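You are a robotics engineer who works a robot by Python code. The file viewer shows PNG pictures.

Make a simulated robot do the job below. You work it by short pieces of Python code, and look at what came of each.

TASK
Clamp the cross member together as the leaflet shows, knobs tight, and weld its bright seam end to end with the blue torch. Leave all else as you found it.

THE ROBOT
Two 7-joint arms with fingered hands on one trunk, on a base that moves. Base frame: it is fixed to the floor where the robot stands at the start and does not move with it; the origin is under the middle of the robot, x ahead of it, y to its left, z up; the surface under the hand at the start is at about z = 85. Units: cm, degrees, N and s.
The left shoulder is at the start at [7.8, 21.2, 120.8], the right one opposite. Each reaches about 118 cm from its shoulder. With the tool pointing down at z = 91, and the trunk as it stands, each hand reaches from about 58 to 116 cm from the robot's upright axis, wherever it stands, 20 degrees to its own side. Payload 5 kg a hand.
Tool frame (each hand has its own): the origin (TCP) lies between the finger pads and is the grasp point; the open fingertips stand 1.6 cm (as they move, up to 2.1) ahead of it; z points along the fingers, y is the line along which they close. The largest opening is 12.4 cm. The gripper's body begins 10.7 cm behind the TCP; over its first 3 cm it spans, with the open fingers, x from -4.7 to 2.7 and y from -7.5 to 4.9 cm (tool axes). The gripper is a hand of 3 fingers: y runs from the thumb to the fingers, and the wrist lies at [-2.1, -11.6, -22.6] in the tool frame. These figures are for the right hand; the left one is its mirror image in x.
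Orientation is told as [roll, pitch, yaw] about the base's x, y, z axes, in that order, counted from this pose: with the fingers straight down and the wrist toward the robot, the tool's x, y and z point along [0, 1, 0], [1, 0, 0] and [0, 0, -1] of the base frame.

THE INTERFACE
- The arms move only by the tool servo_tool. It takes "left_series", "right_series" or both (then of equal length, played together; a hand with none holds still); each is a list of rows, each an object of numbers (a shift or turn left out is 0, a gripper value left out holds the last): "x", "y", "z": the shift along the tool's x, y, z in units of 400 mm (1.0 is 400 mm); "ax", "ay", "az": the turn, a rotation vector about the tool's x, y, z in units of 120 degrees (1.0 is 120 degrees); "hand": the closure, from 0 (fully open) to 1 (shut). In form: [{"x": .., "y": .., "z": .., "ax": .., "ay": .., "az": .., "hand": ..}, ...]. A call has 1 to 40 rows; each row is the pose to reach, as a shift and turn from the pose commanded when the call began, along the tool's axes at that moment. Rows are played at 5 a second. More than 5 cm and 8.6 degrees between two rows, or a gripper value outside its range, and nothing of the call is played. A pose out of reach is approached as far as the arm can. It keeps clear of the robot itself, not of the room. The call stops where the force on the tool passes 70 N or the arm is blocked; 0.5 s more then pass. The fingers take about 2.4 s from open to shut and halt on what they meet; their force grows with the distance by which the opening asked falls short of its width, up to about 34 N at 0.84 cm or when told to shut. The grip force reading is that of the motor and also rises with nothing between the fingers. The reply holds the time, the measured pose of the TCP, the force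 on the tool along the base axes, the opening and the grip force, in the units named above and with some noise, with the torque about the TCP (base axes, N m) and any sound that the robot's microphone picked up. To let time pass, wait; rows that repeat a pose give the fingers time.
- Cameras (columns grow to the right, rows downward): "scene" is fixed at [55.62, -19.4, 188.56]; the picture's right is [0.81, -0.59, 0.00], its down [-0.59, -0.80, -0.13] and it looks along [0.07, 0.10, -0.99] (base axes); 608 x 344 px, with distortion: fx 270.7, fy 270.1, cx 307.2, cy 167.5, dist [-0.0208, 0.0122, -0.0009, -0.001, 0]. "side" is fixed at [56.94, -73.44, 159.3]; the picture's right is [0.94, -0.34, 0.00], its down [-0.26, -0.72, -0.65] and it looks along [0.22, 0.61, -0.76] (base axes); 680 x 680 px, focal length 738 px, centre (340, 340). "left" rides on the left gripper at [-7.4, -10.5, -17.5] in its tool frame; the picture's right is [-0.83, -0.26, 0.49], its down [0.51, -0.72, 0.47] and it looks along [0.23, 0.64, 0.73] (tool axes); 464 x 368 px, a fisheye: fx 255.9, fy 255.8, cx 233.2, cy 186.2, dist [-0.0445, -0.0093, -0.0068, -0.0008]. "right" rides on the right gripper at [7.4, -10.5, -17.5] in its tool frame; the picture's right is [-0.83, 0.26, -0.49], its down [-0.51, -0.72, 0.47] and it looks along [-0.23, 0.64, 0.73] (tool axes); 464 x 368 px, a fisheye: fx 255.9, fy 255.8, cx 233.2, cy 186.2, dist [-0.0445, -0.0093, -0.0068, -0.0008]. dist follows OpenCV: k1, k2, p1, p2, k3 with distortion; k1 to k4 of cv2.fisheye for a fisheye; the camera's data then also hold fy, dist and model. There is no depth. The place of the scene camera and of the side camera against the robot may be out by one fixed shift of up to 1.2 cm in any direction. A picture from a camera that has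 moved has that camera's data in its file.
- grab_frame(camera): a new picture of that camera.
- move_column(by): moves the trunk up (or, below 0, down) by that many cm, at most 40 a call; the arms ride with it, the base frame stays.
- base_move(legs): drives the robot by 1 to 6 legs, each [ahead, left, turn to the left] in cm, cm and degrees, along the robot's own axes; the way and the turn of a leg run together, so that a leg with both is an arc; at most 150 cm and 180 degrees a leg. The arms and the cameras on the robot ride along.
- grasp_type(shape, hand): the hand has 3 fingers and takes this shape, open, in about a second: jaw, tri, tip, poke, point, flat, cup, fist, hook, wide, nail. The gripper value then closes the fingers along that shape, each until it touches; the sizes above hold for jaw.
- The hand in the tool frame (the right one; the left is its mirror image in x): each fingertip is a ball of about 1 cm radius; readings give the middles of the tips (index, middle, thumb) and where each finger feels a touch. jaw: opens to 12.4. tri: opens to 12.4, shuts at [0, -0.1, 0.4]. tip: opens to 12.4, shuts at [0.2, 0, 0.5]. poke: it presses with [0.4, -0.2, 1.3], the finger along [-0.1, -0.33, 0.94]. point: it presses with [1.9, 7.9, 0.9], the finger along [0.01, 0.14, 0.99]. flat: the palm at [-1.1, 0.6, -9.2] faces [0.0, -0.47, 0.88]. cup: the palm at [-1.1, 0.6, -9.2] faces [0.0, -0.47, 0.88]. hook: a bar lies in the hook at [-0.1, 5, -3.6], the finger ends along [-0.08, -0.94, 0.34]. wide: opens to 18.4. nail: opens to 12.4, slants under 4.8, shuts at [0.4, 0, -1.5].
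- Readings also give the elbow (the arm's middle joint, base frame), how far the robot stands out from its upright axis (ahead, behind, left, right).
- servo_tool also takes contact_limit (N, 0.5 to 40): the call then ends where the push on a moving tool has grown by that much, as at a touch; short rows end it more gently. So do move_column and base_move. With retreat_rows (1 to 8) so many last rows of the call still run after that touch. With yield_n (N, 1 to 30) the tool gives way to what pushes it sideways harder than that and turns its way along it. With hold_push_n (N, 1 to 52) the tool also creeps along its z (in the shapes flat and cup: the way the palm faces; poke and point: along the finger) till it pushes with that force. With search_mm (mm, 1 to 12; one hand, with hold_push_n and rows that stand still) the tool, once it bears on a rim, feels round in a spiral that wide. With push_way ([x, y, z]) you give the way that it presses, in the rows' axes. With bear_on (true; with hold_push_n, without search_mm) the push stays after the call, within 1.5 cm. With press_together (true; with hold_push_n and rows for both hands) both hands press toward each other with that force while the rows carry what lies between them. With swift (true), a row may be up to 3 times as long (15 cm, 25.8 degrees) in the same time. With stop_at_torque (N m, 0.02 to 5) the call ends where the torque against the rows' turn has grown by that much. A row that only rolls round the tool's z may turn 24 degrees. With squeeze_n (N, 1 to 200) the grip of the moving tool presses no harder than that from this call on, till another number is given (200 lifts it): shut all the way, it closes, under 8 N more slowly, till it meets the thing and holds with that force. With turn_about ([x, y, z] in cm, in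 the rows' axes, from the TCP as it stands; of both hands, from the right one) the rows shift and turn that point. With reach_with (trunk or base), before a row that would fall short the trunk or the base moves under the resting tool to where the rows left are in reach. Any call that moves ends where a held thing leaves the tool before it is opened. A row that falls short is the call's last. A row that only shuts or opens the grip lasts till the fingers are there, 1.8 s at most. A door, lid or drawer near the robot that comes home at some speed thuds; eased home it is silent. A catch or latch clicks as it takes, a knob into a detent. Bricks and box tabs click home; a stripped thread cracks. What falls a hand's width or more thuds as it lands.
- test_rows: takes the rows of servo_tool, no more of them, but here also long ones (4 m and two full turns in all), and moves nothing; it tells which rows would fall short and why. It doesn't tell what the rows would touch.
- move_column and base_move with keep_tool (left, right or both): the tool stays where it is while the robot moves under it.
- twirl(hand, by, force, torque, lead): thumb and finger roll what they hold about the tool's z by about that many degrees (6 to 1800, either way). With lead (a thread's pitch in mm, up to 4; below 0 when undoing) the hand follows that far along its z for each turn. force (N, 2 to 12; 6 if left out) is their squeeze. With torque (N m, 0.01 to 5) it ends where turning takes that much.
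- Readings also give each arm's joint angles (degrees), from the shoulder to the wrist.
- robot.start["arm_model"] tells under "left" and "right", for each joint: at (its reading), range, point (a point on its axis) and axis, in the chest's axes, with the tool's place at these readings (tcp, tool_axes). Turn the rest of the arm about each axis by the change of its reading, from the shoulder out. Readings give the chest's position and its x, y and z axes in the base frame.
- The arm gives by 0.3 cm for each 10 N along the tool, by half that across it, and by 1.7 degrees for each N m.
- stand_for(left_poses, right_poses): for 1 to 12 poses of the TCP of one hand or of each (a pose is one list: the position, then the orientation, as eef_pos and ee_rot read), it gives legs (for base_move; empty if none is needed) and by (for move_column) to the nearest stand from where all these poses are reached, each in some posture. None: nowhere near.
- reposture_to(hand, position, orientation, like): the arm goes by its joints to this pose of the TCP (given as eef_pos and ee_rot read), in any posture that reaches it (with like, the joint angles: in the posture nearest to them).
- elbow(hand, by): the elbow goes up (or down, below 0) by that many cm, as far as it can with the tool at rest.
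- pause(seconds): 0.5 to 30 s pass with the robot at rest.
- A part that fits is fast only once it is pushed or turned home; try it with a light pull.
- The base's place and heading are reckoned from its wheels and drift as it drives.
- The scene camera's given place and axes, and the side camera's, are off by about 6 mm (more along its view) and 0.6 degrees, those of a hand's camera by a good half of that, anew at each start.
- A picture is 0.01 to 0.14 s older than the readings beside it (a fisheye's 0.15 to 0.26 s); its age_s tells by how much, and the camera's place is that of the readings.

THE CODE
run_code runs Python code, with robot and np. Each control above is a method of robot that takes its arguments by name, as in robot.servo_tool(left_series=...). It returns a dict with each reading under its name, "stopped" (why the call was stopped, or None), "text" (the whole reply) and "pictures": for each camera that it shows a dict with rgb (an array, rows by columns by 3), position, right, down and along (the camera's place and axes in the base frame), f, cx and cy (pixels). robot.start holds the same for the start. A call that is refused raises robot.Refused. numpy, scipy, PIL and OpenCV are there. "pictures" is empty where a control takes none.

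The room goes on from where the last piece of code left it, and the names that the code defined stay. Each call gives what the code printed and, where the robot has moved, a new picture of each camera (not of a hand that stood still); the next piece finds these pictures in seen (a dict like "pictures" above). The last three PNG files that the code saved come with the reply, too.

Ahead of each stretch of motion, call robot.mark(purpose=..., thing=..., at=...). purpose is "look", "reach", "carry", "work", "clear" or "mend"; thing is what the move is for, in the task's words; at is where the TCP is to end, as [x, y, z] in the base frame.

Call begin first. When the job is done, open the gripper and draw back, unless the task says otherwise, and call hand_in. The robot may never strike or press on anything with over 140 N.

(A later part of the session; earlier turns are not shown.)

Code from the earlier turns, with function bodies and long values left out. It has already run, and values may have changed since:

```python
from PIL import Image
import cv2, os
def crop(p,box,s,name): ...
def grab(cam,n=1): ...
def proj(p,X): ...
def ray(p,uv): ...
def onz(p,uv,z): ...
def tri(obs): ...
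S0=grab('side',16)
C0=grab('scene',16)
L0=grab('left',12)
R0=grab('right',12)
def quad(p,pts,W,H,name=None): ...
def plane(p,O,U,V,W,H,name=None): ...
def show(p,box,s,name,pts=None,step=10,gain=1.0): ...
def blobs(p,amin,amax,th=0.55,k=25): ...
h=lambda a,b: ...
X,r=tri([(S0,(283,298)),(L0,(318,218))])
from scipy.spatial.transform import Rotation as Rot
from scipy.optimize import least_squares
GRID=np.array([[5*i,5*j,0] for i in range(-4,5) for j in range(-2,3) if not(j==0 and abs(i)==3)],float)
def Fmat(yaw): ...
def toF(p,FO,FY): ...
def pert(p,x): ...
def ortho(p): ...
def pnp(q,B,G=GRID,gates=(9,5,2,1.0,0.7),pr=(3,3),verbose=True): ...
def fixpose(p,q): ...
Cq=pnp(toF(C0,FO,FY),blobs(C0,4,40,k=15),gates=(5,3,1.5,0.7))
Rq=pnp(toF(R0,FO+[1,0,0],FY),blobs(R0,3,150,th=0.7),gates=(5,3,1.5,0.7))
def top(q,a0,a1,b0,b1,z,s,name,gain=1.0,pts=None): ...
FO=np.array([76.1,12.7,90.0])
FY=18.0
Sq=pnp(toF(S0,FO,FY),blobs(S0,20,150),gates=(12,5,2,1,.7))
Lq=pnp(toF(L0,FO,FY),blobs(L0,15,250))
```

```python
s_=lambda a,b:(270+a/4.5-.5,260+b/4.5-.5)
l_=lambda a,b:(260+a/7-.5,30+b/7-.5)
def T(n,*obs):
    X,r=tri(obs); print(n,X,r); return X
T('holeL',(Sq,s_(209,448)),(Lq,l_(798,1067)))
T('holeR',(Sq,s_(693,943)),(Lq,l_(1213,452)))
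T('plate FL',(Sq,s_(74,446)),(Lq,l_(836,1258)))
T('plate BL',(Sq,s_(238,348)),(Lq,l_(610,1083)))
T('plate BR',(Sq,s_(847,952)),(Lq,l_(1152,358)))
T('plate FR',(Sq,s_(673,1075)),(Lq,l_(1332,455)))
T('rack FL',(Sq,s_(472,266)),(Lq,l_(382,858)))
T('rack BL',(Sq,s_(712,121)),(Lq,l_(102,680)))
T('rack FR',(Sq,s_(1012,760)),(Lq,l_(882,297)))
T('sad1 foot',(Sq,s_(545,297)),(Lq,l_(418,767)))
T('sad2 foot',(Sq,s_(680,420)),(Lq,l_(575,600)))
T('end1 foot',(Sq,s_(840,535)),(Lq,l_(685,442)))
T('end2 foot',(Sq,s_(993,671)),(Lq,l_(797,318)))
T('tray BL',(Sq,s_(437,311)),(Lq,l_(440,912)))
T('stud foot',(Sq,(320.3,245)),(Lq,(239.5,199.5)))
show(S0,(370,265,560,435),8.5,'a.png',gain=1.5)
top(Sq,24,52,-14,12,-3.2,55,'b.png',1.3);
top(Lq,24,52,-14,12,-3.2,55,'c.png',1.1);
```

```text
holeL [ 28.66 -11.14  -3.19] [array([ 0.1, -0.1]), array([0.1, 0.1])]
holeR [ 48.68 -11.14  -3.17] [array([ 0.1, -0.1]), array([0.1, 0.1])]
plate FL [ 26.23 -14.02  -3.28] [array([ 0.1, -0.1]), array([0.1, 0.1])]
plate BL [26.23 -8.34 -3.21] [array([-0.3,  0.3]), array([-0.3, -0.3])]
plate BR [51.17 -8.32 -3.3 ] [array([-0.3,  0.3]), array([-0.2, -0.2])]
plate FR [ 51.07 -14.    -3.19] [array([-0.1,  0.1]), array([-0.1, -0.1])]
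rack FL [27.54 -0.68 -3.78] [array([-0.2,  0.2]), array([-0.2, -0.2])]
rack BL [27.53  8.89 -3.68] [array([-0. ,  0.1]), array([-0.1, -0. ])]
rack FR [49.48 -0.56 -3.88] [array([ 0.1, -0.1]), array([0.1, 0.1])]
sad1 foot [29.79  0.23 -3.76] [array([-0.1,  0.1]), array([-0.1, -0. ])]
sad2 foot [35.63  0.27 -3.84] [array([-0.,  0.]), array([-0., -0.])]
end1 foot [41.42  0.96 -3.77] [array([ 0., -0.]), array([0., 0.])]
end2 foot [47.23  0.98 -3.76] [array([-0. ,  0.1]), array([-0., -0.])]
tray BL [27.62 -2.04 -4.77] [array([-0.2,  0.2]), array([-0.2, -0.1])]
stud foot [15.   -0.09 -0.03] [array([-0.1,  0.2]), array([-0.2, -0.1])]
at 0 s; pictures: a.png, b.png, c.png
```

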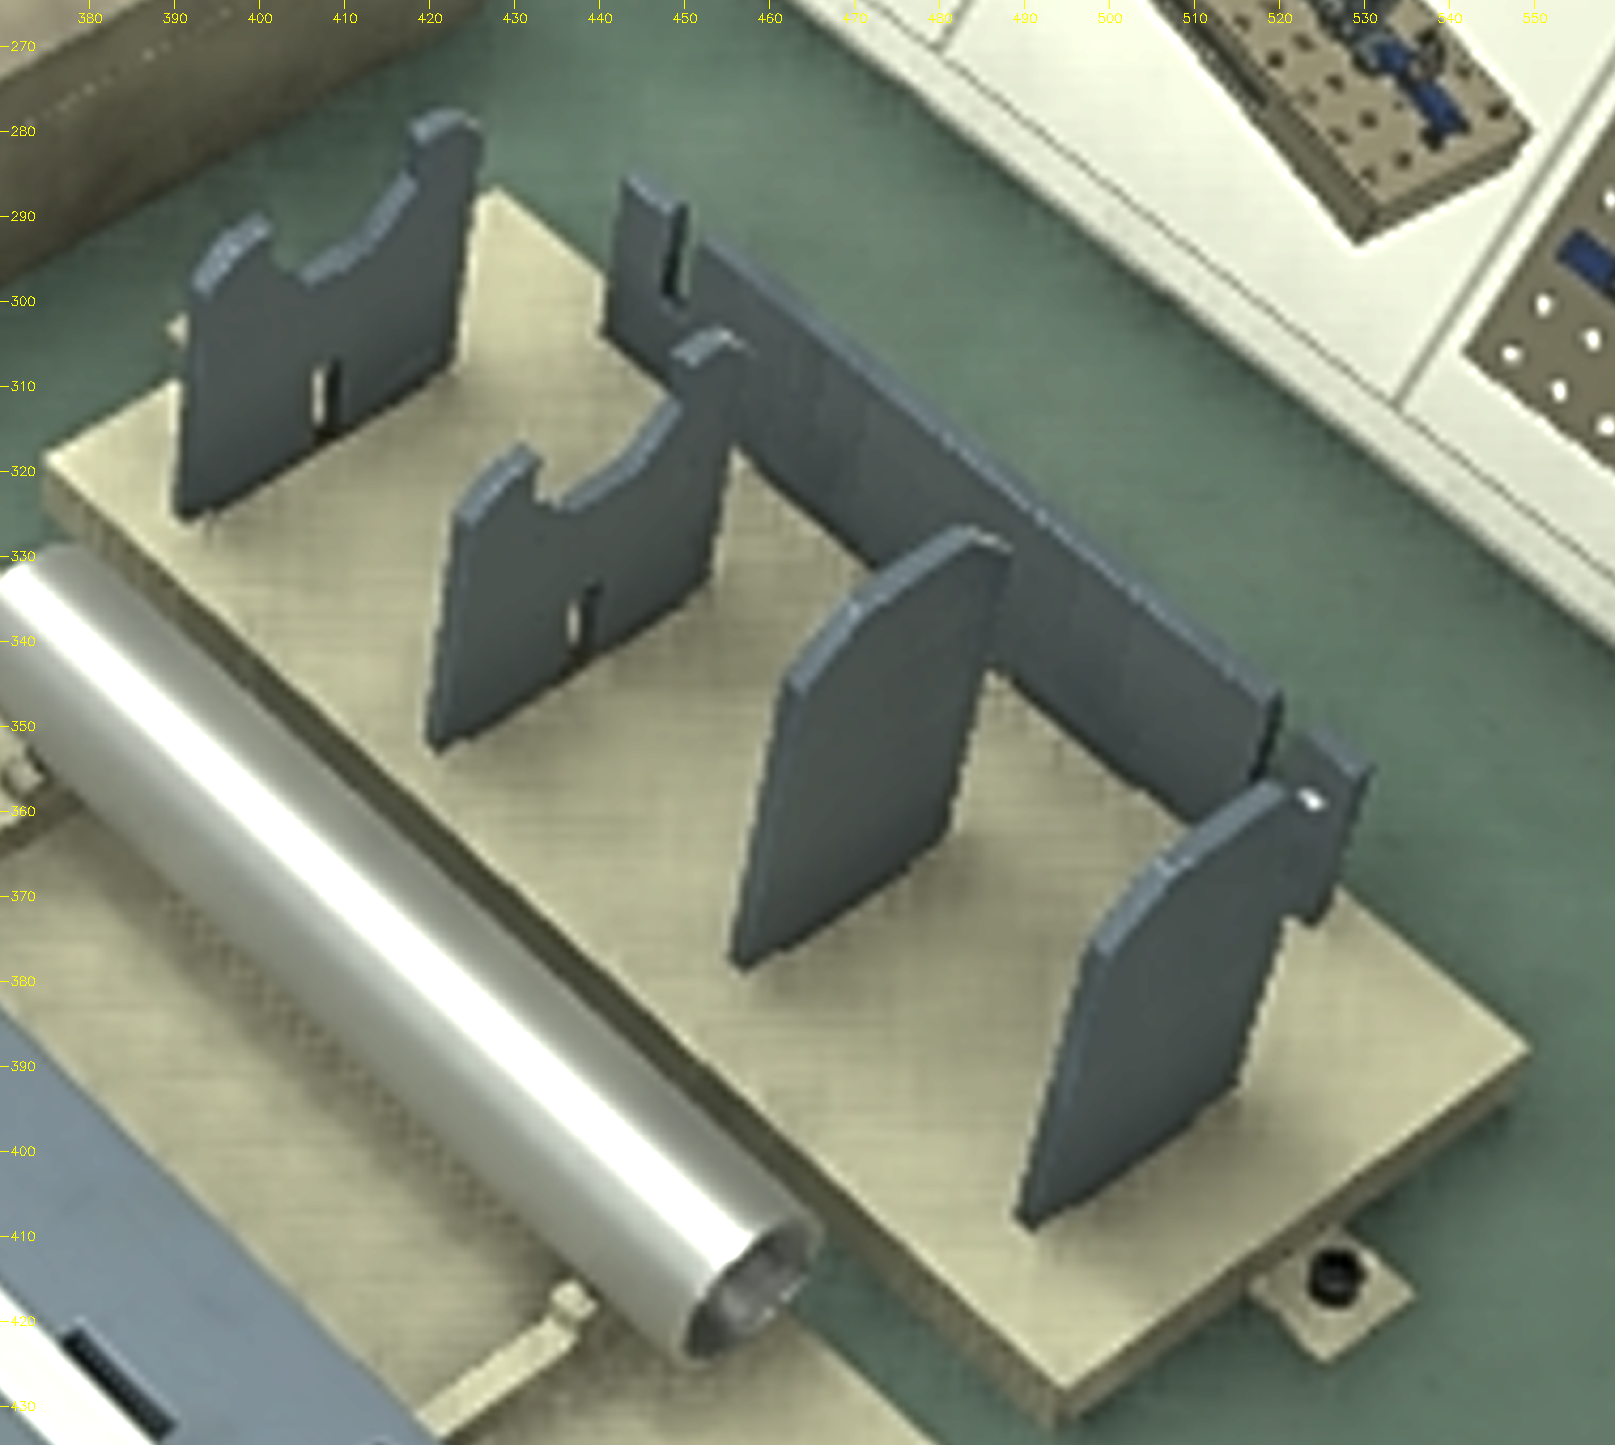

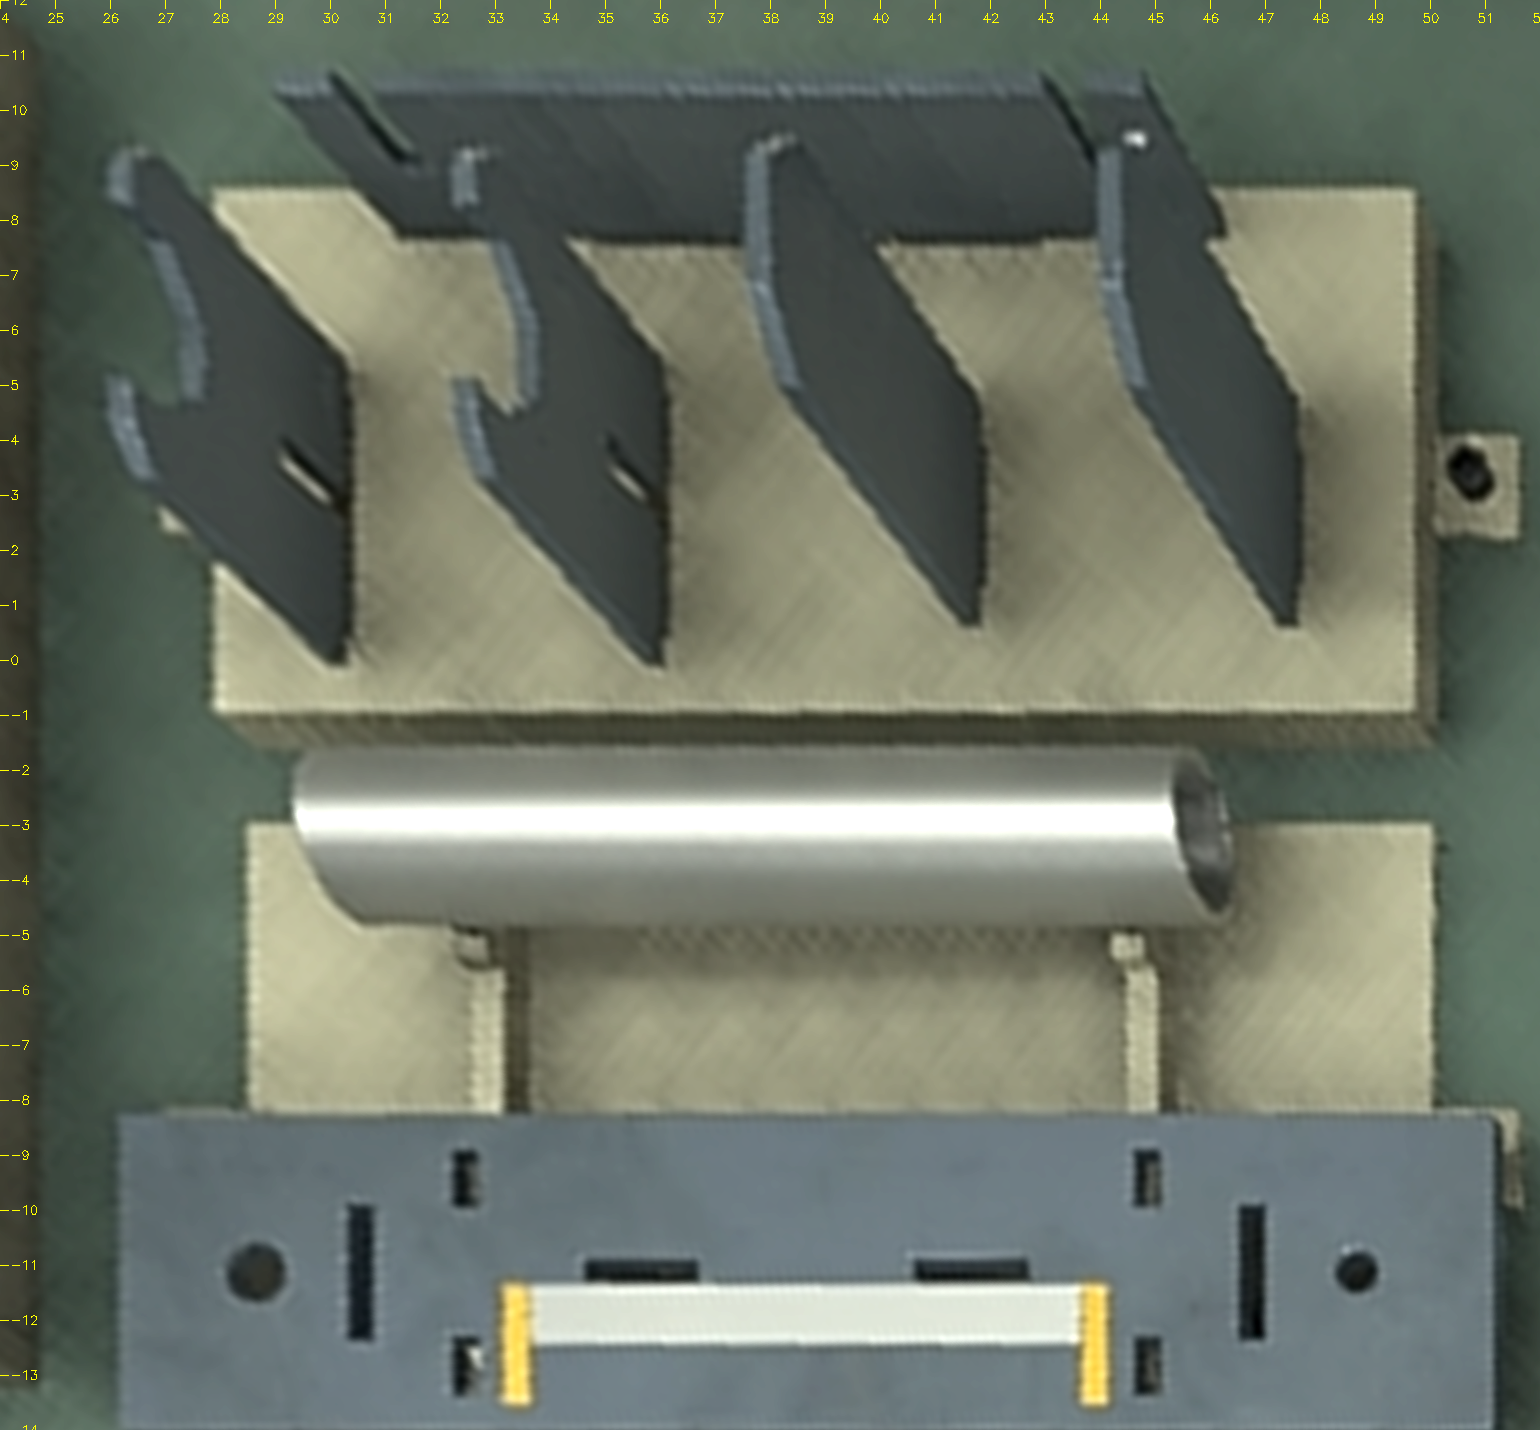

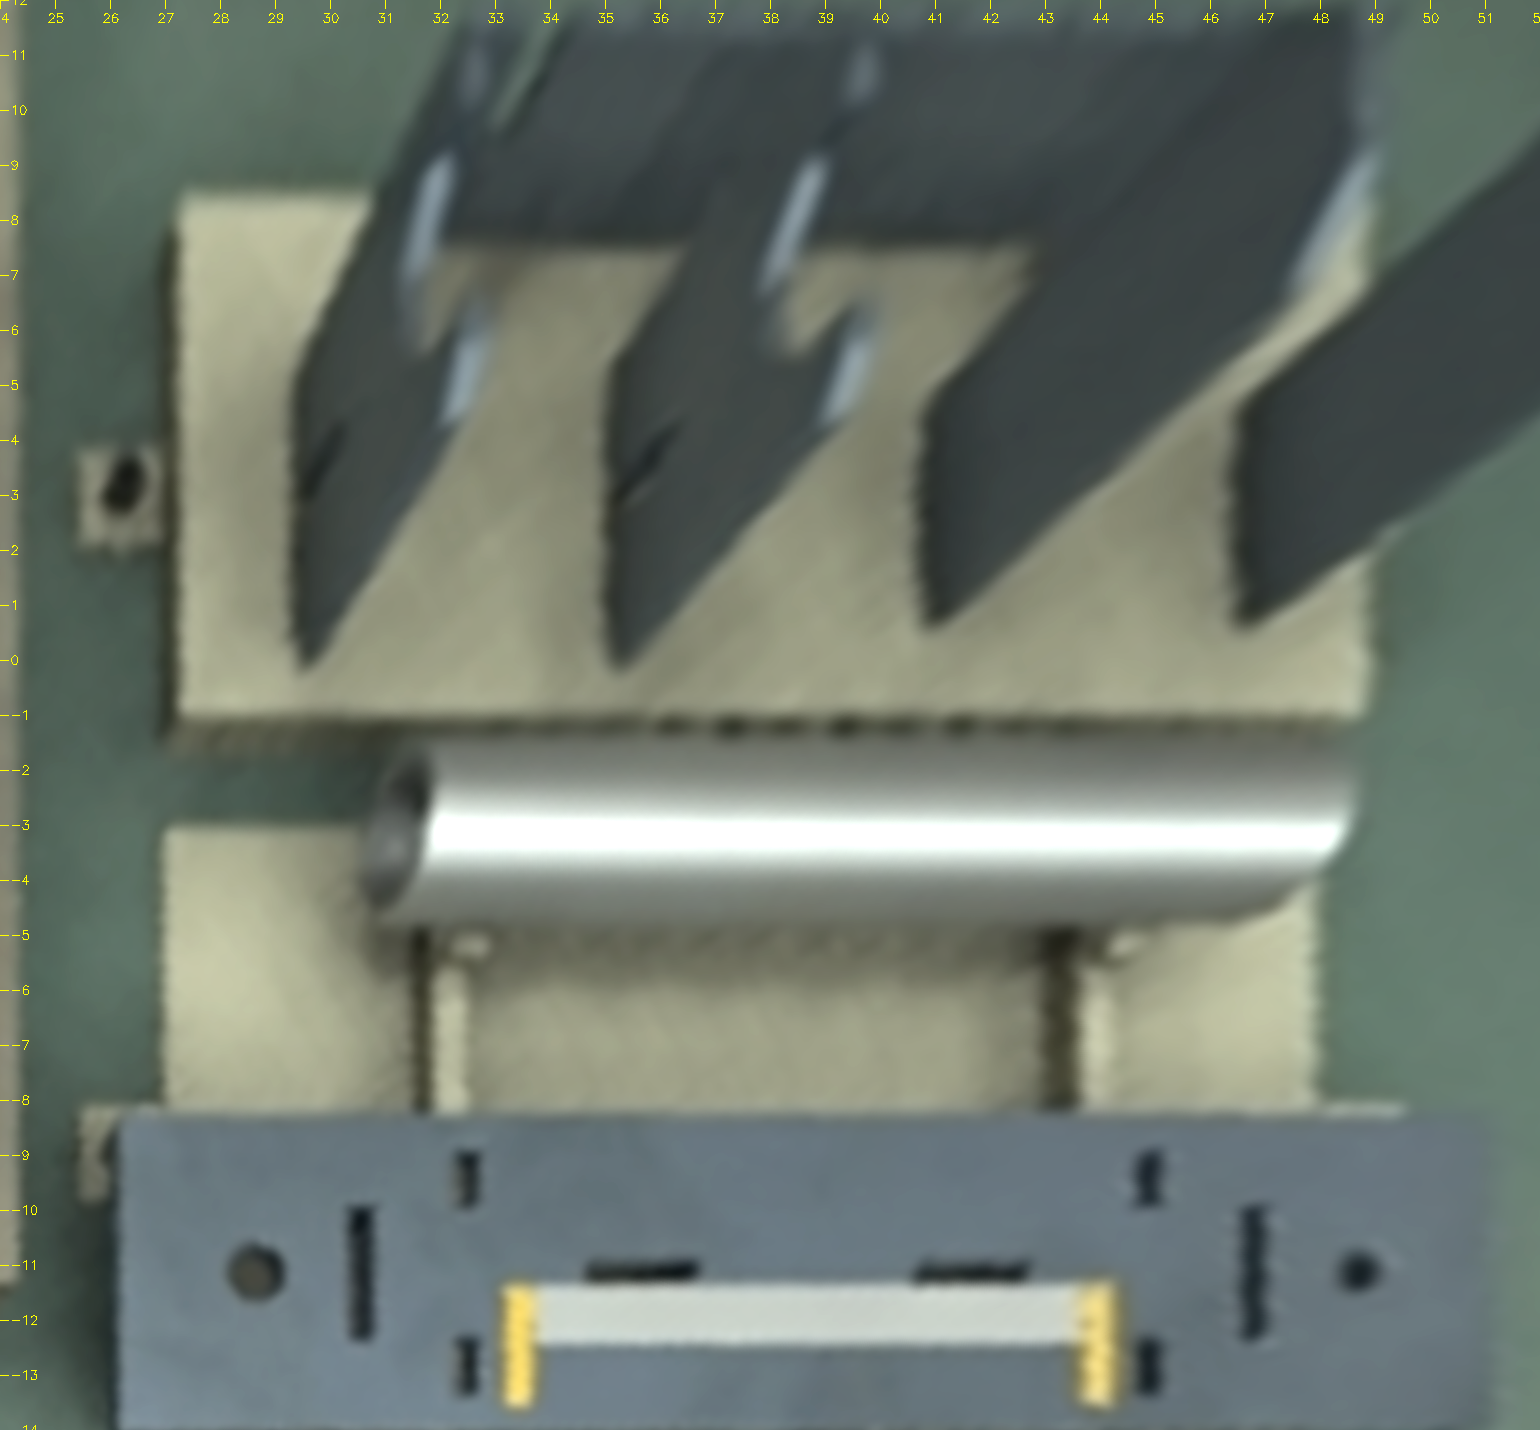

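```python
rs=[robot.grab_frame(camera='left') for i in range(12)]
print(rs[0]['text'])
print(rs[0].keys())
for k in ('left_eef_pos','left_ee_rot','left_wrist_force','left_joint angles','robot x, y, heading','chest position','left_gripper_width','clock'):
    if k in rs[0]:
        a=np.array([r[k] for r in rs]); print(k,a.mean(0),a.std(0))
print(np.array([r['pictures']['left']['position'] for r in rs]).std(0))
print([x for x in dir(robot) if not x.startswith('_')])
```

```text
taken
dict_keys(['stopped', 'text', 'taken', 'pictures'])
[0. 0. 0.]
['Refused', 'start']
at 0 s; pictures: none, as the robot has not moved
```

```python
AM=robot.start['arm_model']
R00=np.array([[0,1,0],[1,0,0],[0,0,-1]],float).T
def rpy2R(r): return Rot.from_euler('xyz',r,degrees=True).as_matrix()@R00
def R2rpy(R): return Rot.from_matrix(R@R00.T).as_euler('xyz',degrees=True)
ST={k:v for k,v in robot.start.items() if k not in('pictures','arm_model')}
def rod(k,t):
    K=np.array([[0,-k[2],k[1]],[k[2],0,-k[0]],[-k[1],k[0],0]]); return np.eye(3)+np.sin(t)*K+(1-np.cos(t))*K@K
_A={h:dict(at=np.array(m['at']),rng=np.array(m['range']),pt=np.array(m['point']),ax=np.array(m['axis'])/np.linalg.norm(m['axis'],axis=1)[:,None],tcp=np.array(m['tcp']),R=Rot.from_matrix(np.array(m['tool_axes']).T).as_matrix()) for h,m in AM.items()}
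def fk(h,q,chest=None):
    m=_A[h]; 
    if chest is None: chest=(np.array(ST['chest position']),np.array(ST['chest axes']).T)
    R=chest[1].copy(); t=chest[0].copy(); pts=[];axs=[]
    for i in range(7):
        pts.append(R@m['pt'][i]+t); axs.append(R@m['ax'][i])
        Ri=rod(m['ax'][i],np.radians(q[i]-m['at'][i]))
        t=t+R@(m['pt'][i]-Ri@m['pt'][i]); R=R@Ri
    return R@m['tcp']+t,R@m['R'],np.array(pts),np.array(axs)
def ik(h,p,R,q0,chest=None,it=60,margin=2,cen=0.0):
    q=np.array(q0,float); m=_A[h]; lo=m['rng'][:,0]+margin; hi=m['rng'][:,1]-margin
    for k in range(it):
        P,Q,pts,axs=fk(h,q,chest)
        e=np.r_[(p-P)/30,Rot.from_matrix(R@Q.T).as_rotvec()]
        if np.linalg.norm(e)<1e-3 and (cen==0 or k>12): break
        J=np.r_[np.cross(axs,P-pts).T/30,axs.T]
        w=np.ones(7)
        for _ in range(3):
            Jw=J*w; Ji=Jw.T@np.linalg.inv(Jw@Jw.T+1e-3*np.eye(6)); dq=Ji@e
            if cen:
                g=-((q-(lo+hi)/2)/((hi-lo)/2))**7*cen; dq=dq+(np.eye(7)-Ji@Jw)@g*w
            bad=((q<=lo+1e-6)&(dq<0))|((q>=hi-1e-6)&(dq>0))
            if not (bad&(w>0)).any(): break
            w[bad]=0
        dq=np.degrees(dq); dq*=min(1,20/np.abs(dq).max()) if np.abs(dq).max()>0 else 1
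        q=np.clip(q+dq,lo,hi)
    P,Q,pts,axs=fk(h,q,chest)
    return q,np.linalg.norm(p-P)+30*np.linalg.norm(Rot.from_matrix(R@Q.T).as_rotvec())
for h in('left','right'):
    P,Q,pts,axs=fk(h,ST[h+'_joint angles']);print(P,R2rpy(Q));print(pts)
FO=np.array([76.4,12.55,89.75]); FY=17.9
def F2B(x): return FO+Fmat(FY)@np.asarray(x,float)
def B2F(x): return Fmat(FY).T@(np.asarray(x,float)-FO)
def RF(yaw=0,pitch=0,roll=0): # orientation relative to the fixture
    return rpy2R([roll,pitch,yaw+FY])
rng=np.random.default_rng(0)
def anyik(h,p,R,chest=None,n=12):
    m=_A[h]; out=[]
    for i in range(n):
        q,e=ik(h,p,R,rng.uniform(m['rng'][:,0],m['rng'][:,1]),chest)
        if e<0.15: out.append(q)
    return out
for h,nm,x in [('left','pin',(-45,-11,1)),('left','strap',(-43,5,-2)),('left','fixL',(-15,0,4)),('left','fixR',(20,0,4)),('left','knob',(3,31,-2)),('left','torch',(-30,24,-3)),
               ('right','plate',(38.7,-11,-3)),('right','end2',(47,3,1)),('right','fix',(-8,0,6)),('right','knob',(3,31,-2))]:
    print(h,nm,[y for y in range(-180,180,30) if anyik(h,F2B(x),RF(y),n=6)])
```

```text
[71.17 -2.54 98.1 ] [0.05 0.03 0.02]
[[  7.81  12.87 120.83]
 [  7.81  21.25 120.83]
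 [ 18.28  24.45 111.56]
 [ 44.93  29.64  91.62]
 [ 51.86  19.88  99.94]
 [ 59.6   -0.43 120.67]
 [ 62.91  -0.42 116.27]]
[ 45.01 -48.62 102.82] [ 0.08 -0.02 -0.1 ]
[[  7.81 -12.72 120.83]
 [  7.81 -21.09 120.83]
 [  6.16 -29.   132.7 ]
 [  5.1  -49.47 159.41]
 [ 15.39 -51.82 149.36]
 [ 33.42 -50.77 125.37]
 [ 36.73 -50.77 120.97]]
left pin [-180, -150, -120, -90, -60, -30, 0, 30, 60, 90, 120, 150]
left strap [-180, -150, -120, -90, -60, -30, 0, 30, 60, 90, 120, 150]
left fixL [-180, -150, -120, -90, -60, -30, 0, 30, 60, 90, 120, 150]
left fixR [-180, -150, -120, -90, -60, -30, 0, 30, 60, 90, 120, 150]
left knob [-30, 0, 30]
left torch [-90, -60, -30, 0, 30, 60, 90, 120]
right plate [-180, -150, -120, -90, -60, -30, 0, 30, 60, 90, 120, 150]
right end2 [-150, -120, -90, -60, -30, 0, 30, 60]
right fix [-180, -120, -60, -30, 0, 30, 60, 150]
right knob []
at 0 s; pictures: none, as the robot has not moved
```

```python
def manifold(h,p,R,q0,step=10,n=30,chest=None):
    res=[]
    for sg in(1,-1):
        q=np.array(q0,float); prev=None; L=[]
        for i in range(n):
            P,Q,pts,axs=fk(h,q,chest); J=np.r_[np.cross(axs,P-pts).T/30,axs.T]
            nv=np.linalg.svd(J)[2][-1]
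            if prev is None: nv=nv*sg*np.sign(nv[2])
            elif nv@prev<0: nv=-nv
            prev=nv; q2,e=ik(h,p,R,q+nv*step,chest,margin=0)
            if e>0.15 or np.linalg.norm(q2-q)<step*.3: break
            q=q2; L.append(q)
        res.append(L)
    return res[1][::-1]+[np.array(q0,float)]+res[0]
q0=ST['left_joint angles'];P,Q,_,_=fk('left',q0)
for q in manifold('left',P,Q,q0,step=20): print(q.round(0),fk('left',q)[2][3].round(0))
q0=ST['right_joint angles'];P,Q,_,_=fk('right',q0);print()
for q in manifold('right',P,Q,q0,step=20): print(q.round(0),fk('right',q)[2][3].round(0))
def mkrows(p0,R0,poses,hands=None):
    rows=[]
    for i,(p,R) in enumerate(poses):
        d=R0.T@(np.asarray(p)-p0)/40; a=np.degrees(Rot.from_matrix(R0.T@R).as_rotvec())/120
        r=dict(x=d[0],y=d[1],z=d[2],ax=a[0],ay=a[1],az=a[2])
        if hands is not None and hands[i] is not None: r['hand']=float(np.clip(hands[i],0,1))
        rows.append({k:float(v) for k,v in r.items()})
    return rows
p0=np.array(ST['left_eef_pos']);R0m=rpy2R(ST['left_ee_rot'])
r=robot.test_rows(left_series=mkrows(p0,R0m,[(F2B((0,-5,14)),RF(-10)),(F2B((-32,-11,14)),RF(0)),(F2B((-32,-11,0)),RF(0))]))
print(r.keys());print(r['text'])
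```

```text
[ 167.    5. -147.  114.   72.  -35.  113.] [ 43.  24. 154.]
[ 163.   11. -141.  114.   71.  -42.  109.] [ 44.  28. 151.]
[ 155.   19. -131.  114.   68.  -53.  103.] [ 47.  34. 145.]
[ 145.   25. -120.  114.   64.  -64.   98.] [ 49.  39. 139.]
[ 135.   29. -108.  114.   60.  -73.   93.] [ 50.  41. 132.]
[125.  31. -96. 114.  56. -82.  87.] [ 51.  43. 124.]
[114.  31. -84. 114.  50. -90.  81.] [ 51.  43. 117.]
[103.  29. -72. 114.  44. -97.  74.] [ 50.  41. 110.]
[  94.   25.  -60.  114.   37. -104.   67.] [ 49.  39. 103.]
[  85.   20.  -50.  114.   28. -109.   58.] [47. 35. 97.]
[  78.   13.  -41.  114.   19. -113.   47.] [45. 30. 92.]
[  75.    9.  -37.  114.   13. -115.   41.] [44. 26. 89.]

[ 37. 147. -43. 139.  16.  -2. 112.] [  5. -49. 160.]
[ 37. 147. -43. 139.  21.  -2. 107.] [  5. -49. 160.]
[ 37. 147. -43. 138.  35.  -2.  93.] [  5. -49. 159.]
[ 38. 146. -43. 138.  49.  -3.  79.] [  5. -50. 159.]
[ 39. 145. -43. 138.  63.  -4.  64.] [  4. -50. 159.]
[ 42. 143. -43. 138.  76.  -7.  51.] [  3. -52. 157.]
[ 48. 138. -44. 138.  81. -14.  43.] [ -0. -55. 154.]
[ 59. 130. -46. 138.  83. -25.  38.] [ -4. -59. 147.]
[ 72. 123. -52. 139.  82. -36.  35.] [ -7. -63. 140.]
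[ 86. 118. -60. 139.  81. -46.  33.] [ -8. -65. 133.]
[101. 115. -70. 139.  80. -54.  31.] [ -8. -66. 127.]
[116. 113. -80. 139.  79. -60.  30.] [ -8. -66. 122.]
[131. 113. -91. 139.  78. -67.  28.] [ -7. -67. 118.]
[ 147.  114. -102.  139.   76.  -73.   27.] [ -6. -66. 113.]
[ 162.  116. -113.  139.   75.  -80.   25.] [ -4. -66. 108.]
[ 170.  118. -118.  139.   74.  -84.   23.] [ -3. -65. 105.]
dict_keys(['stopped', 'text', 'every row is in reach', 'left fingertips at the last pose, as now bent (base frame)', 'pictures'])
every row is in reach
left fingertips at the last pose, as now bent (base frame): [[63.2, 40.9, 89.4], [62.4, 43.2, 89.3], [49.3, 37.3, 89.6]]
at 0 s; pictures: scene, side
```

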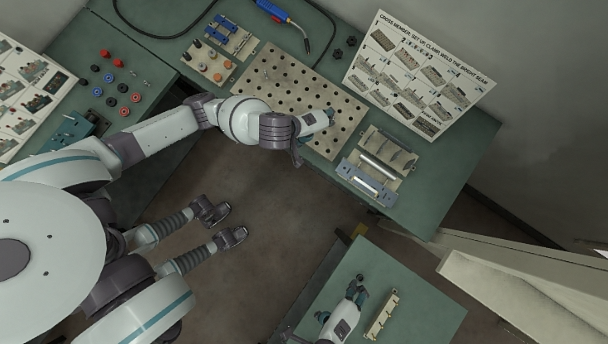

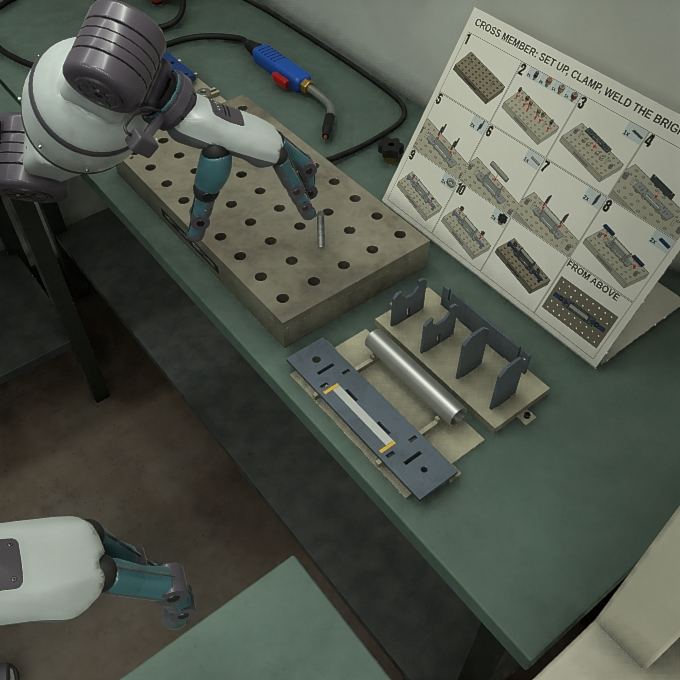

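```python
from scipy.spatial.transform import Slerp
LOG=[]; VIEWS=[]
def upd(r,show=True,h=None):
    global LAST
    LAST=r
    for k,v in r.items():
        if k not in('pictures','text'): ST[k]=v
    LOG.append({k:v for k,v in r.items() if k!='pictures'})
    if r.get('stopped'): print('STOPPED:',r['stopped'])
    known=tuple(k+':' for k in robot.start.keys())
    ex=[l for l in r['text'].split('\n') if not l.startswith(known) and l.strip()]
    if ex and show: print('  |',' | '.join(ex))
    if show:
        for hh in ([h] if h else ['left','right']): stat(hh)
    return r
def pose(h): return np.array(ST[h+'_eef_pos'],float),rpy2R(ST[h+'_ee_rot'])
def poseF(h):
    p,R=pose(h); return B2F(p),Fmat(FY).T@R
def stat(h):
    p,R=pose(h); e=np.array(ST[h+'_ee_rot'])-[0,0,FY]
    print(f"{h} t={ST['clock']} F{B2F(p)} rpy{e} force(F){Fmat(FY).T@np.array(ST[h+'_wrist_force'])} tq{Fmat(FY).T@np.array(ST[h+'_ft_torque'])} w={ST[h+'_gripper_width']} g={ST[h+'_grasp_force']} q={np.round(ST[h+'_joint angles']).astype(int).tolist()} elbF{B2F(ST[h+'_elbow']).round(0)}")
def path(p0,R0,wps,v=4.0,w=7.5,acc=1.3,rad=4.0,vend=None):
    # wps: list of (p,R) in base; rounded corners, eased ends
    P=[np.array(p0)]+[np.array(a,float) for a,b in wps]; Rs=[R0]+[b for a,b in wps]
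    L=[max(np.linalg.norm(P[i+1]-P[i]),np.degrees(Rot.from_matrix(Rs[i].T@Rs[i+1]).magnitude())*v/w,1e-3) for i in range(len(wps))]
    S=np.r_[0,np.cumsum(L)]; sl=Slerp(S,Rot.from_matrix(np.array(Rs))); P=np.array(P)
    lin=lambda s:np.array([np.interp(s,S,P[:,k]) for k in range(3)])
    def at(s):
        for i in range(1,len(S)-1):
            r=min(rad,L[i-1]/2,L[i]/2)
            if abs(s-S[i])<r:
                u=(s-S[i]+r)/(2*r); return (1-u)**2*lin(S[i]-r)+2*u*(1-u)*P[i]+u*u*lin(S[i]+r)
        return lin(s)
    n=1
    while True:
        k=np.arange(1,n+1); st=np.minimum(v,np.minimum(acc*k,acc*(n-k)+(vend or acc*.6)))
        if st.sum()>=S[-1]: break
        n+=1
    s=np.minimum(np.cumsum(st)/st.sum()*S[-1],S[-1])
    return [(at(t),sl(t).as_matrix()) for t in s]
GRIP={'left':0.0,'right':0.0}
def plan(h,wps,grip=None,gspan=(0,1),**k):
    p0,R0=pose(h)
    ps=path(p0,R0,[(F2B(a),b if b is not None else R0) for a,b in wps],**k)
    hs=None
    if grip is not None:
        u=np.clip(((np.arange(len(ps))+1)/len(ps)-gspan[0])/(gspan[1]-gspan[0]),0,1); hs=GRIP[h]+(grip-GRIP[h])*u
    return mkrows(p0,R0,ps,hs)
def servo(h,rows,show=True,**kw):
    r=robot.servo_tool(**{h+'_series':rows},**kw)
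    g=[x['hand'] for x in rows if 'hand' in x]
    if g: GRIP[h]=g[-1]
    return upd(r,show,h)
def go(h,wps,grip=None,gspan=(0,1),kw={},test=True,**k):
    rows=plan(h,wps,grip,gspan,**k)
    assert len(rows)<=40,len(rows)
    if test:
        t=robot.test_rows(**{h+'_series':rows})
        if 'every row is in reach' not in t['text']: print(t['text']); raise Exception('out of reach')
    return servo(h,rows,**kw)
def mark(pur,thing,at): robot.mark(purpose=pur,thing=thing,at=[float(x) for x in F2B(at)])
c_=lambda a,b:(170+a/14-.5,10+b/14-.5)
for n,uv in [('or front',c_(660,938)),('or back',c_(806,757)),('red',c_(448,788)),('yel',c_(591,603))]:
    print(n,[onz(Cq,uv,z) for z in(-1,0,1)])
mark('reach','orange rest pin',(-30,-11,9))
upd(robot.elbow(hand='left',by=36),h='left')
upd(robot.grasp_type(shape='tri',hand='left'),h='left');print(ST['left_fingertips'])
go('left',[((6,-2.5,14),RF(-14)),((-24,-9,13),RF(0)),((-30,-10.5,8),RF(0))],grip=0.55,gspan=(0.2,0.9))
print(LAST['text'])
```

```text
or front [array([-31.25, -10.43,  -1.  ]), array([-30.68, -10.63,   0.  ]), array([-30.12, -10.82,   1.  ])]
or back [array([-31.17,  -3.93,  -1.  ]), array([-30.61,  -4.18,   0.  ]), array([-30.04,  -4.44,   1.  ])]
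red [array([-38.72, -10.32,  -1.  ]), array([-38.08, -10.52,   0.  ]), array([-37.44, -10.71,   1.  ])]
yel [array([-38.83,  -3.73,  -1.  ]), array([-38.19,  -3.99,   0.  ]), array([-37.55,  -4.25,   1.  ])]
left t=2.9 F[12.78 -9.7   8.27] rpy[  0.    0.1 -17.9] force(F)[ 0.44  0.07 -0.2 ] tq[0.   0.   0.02] w=12.38 g=0.1 q=[129, 30, -101, 114, 58, -78, 90] elbF[-36. -16.  38.]
left t=3.8 F[12.76 -9.7   8.32] rpy[  0.    0.  -17.9] force(F)[0.28 0.54 0.1 ] tq[-0.01  0.01  0.  ] w=12.23 g=0.1 q=[129, 30, -101, 114, 58, -78, 90] elbF[-36. -16.  38.]
[[-1.15, 7.12, 0.39], [1.27, 7.05, 0.42], [0.01, -7.2, 0.14]]
  | left joints allow a turn about the tool's z of: [240.0, -90.0]
left t=7.5 F[-29.87 -10.59   8.02] rpy[ 0.1  0.  -0.1] force(F)[-0.92  0.09 -0.5 ] tq[-0.01 -0.01 -0.01] w=5.57 g=0.1 q=[132, 85, -104, 137, 54, -76, 74] elbF[-72. -41.  32.]
clock: 7.5
left_eef_pos: [57.14, 37.72, 97.77]
left_ee_rot: [0.1, 0.0, 17.8]
left_wrist_force: [-0.2, 0.9, -0.5]
left_ft_torque: [-0.01, 0.01, -0.01]
left_gripper_width: 5.57
left_grasp_force: 0.1
left_shape: tri
left_fingertips: [[-1.25, 3.67, 0.53], [1.18, 3.84, 0.54], [0.01, -3.86, 0.38]]
left_joint angles: [132.3, 85.0, -104.4, 136.9, 54.2, -76.5, 74.5]
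left_elbow: [15.22, 68.55, 121.6]
right_eef_pos: [45.04, -48.76, 102.84]
right_ee_rot: [0.0, 0.0, 0.0]
right_wrist_force: [0.0, 0.3, -0.6]
right_ft_torque: [0.03, 0.0, -0.03]
right_gripper_width: 12.39
right_grasp_force: 0.0
right_shape: jaw
right_fingertips: [[0.89, 7.05, 0.42], [-1.51, 7.17, 0.48], [0.03, -7.21, 0.21]]
right_joint angles: [37.3, 146.3, -43.0, 138.5, 35.6, -2.3, 92.0]
right_elbow: [5.34, -49.54, 159.58]
left joints allow a turn about the tool's z of: [240.0, -90.0]
trunk travel left (down, up): [-40.3, 16.0]
robot x, y, heading: [0.26, -0.07, -0.3]
stands out: [65.0, 26.9, 76.7, 59.4]
chest position: [6.0, 0.0, 121.89]
chest axes: [[0.8713, 0.0, -0.4907], [0.0, 1.0, -0.0001], [0.4907, 0.0, 0.8713]]
at 7 s; pictures: scene, left, side
```

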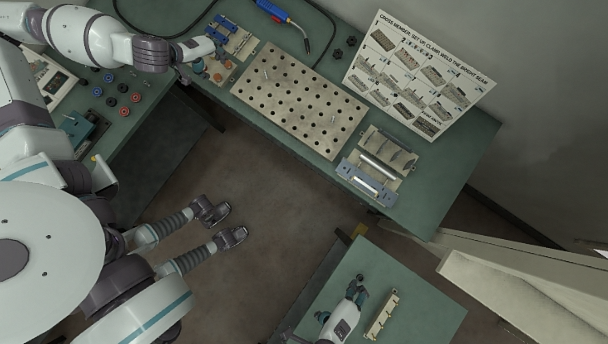

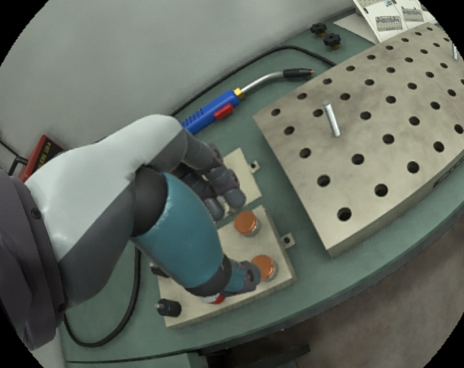

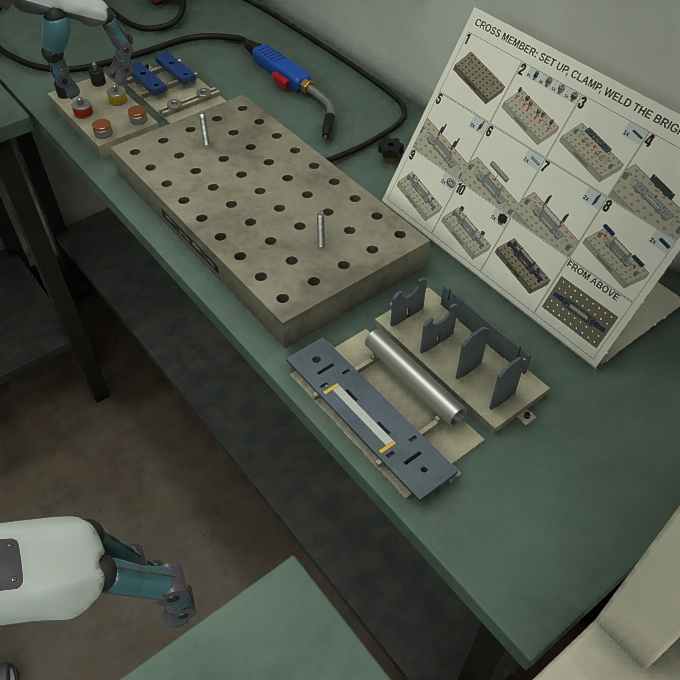

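```python
S1=grab('side',16); C1=grab('scene',16); L1=grab('left',12)
def reuse(q,p): 
    o=dict(q); o['rgb']=p['rgb']; return o
Sq1=pnp(reuse(Sq,S1),blobs(S1,20,150),gates=(2,1,.5),pr=(10,10)); Cq1=pnp(reuse(Cq,C1),blobs(C1,4,40,k=15),gates=(2,1,.5),pr=(10,10))
Lq1=pnp(toF(L1,FO,FY),blobs(L1,10,250));print(fixpose(L1,Lq1))
show(S1,(30,0,240,160),7.5,'a.png',gain=1.4)
show(L1,(140,130,320,340),7,'b.png',gain=1.2)
show(L1,(0,10,350,230),4.5,'c.png',gain=1.2)
```

```text
n 43 rms 0.05 x [-0.03 -0.07  0.    0.02 -0.01 -0.03]
n 43 rms 0.06 x [-0.01  0.02  0.03 -0.02 -0.01 -0.01]
n 33 rms 0.06 x [-0.02  0.13  0.25 -0.12  0.19 -0.03]
(array([76.36, 12.44, 89.61]), np.float64(17.932879428780172), array([-0.17,  0.15]))
at 7 s; pictures: a.png, b.png, c.png
```

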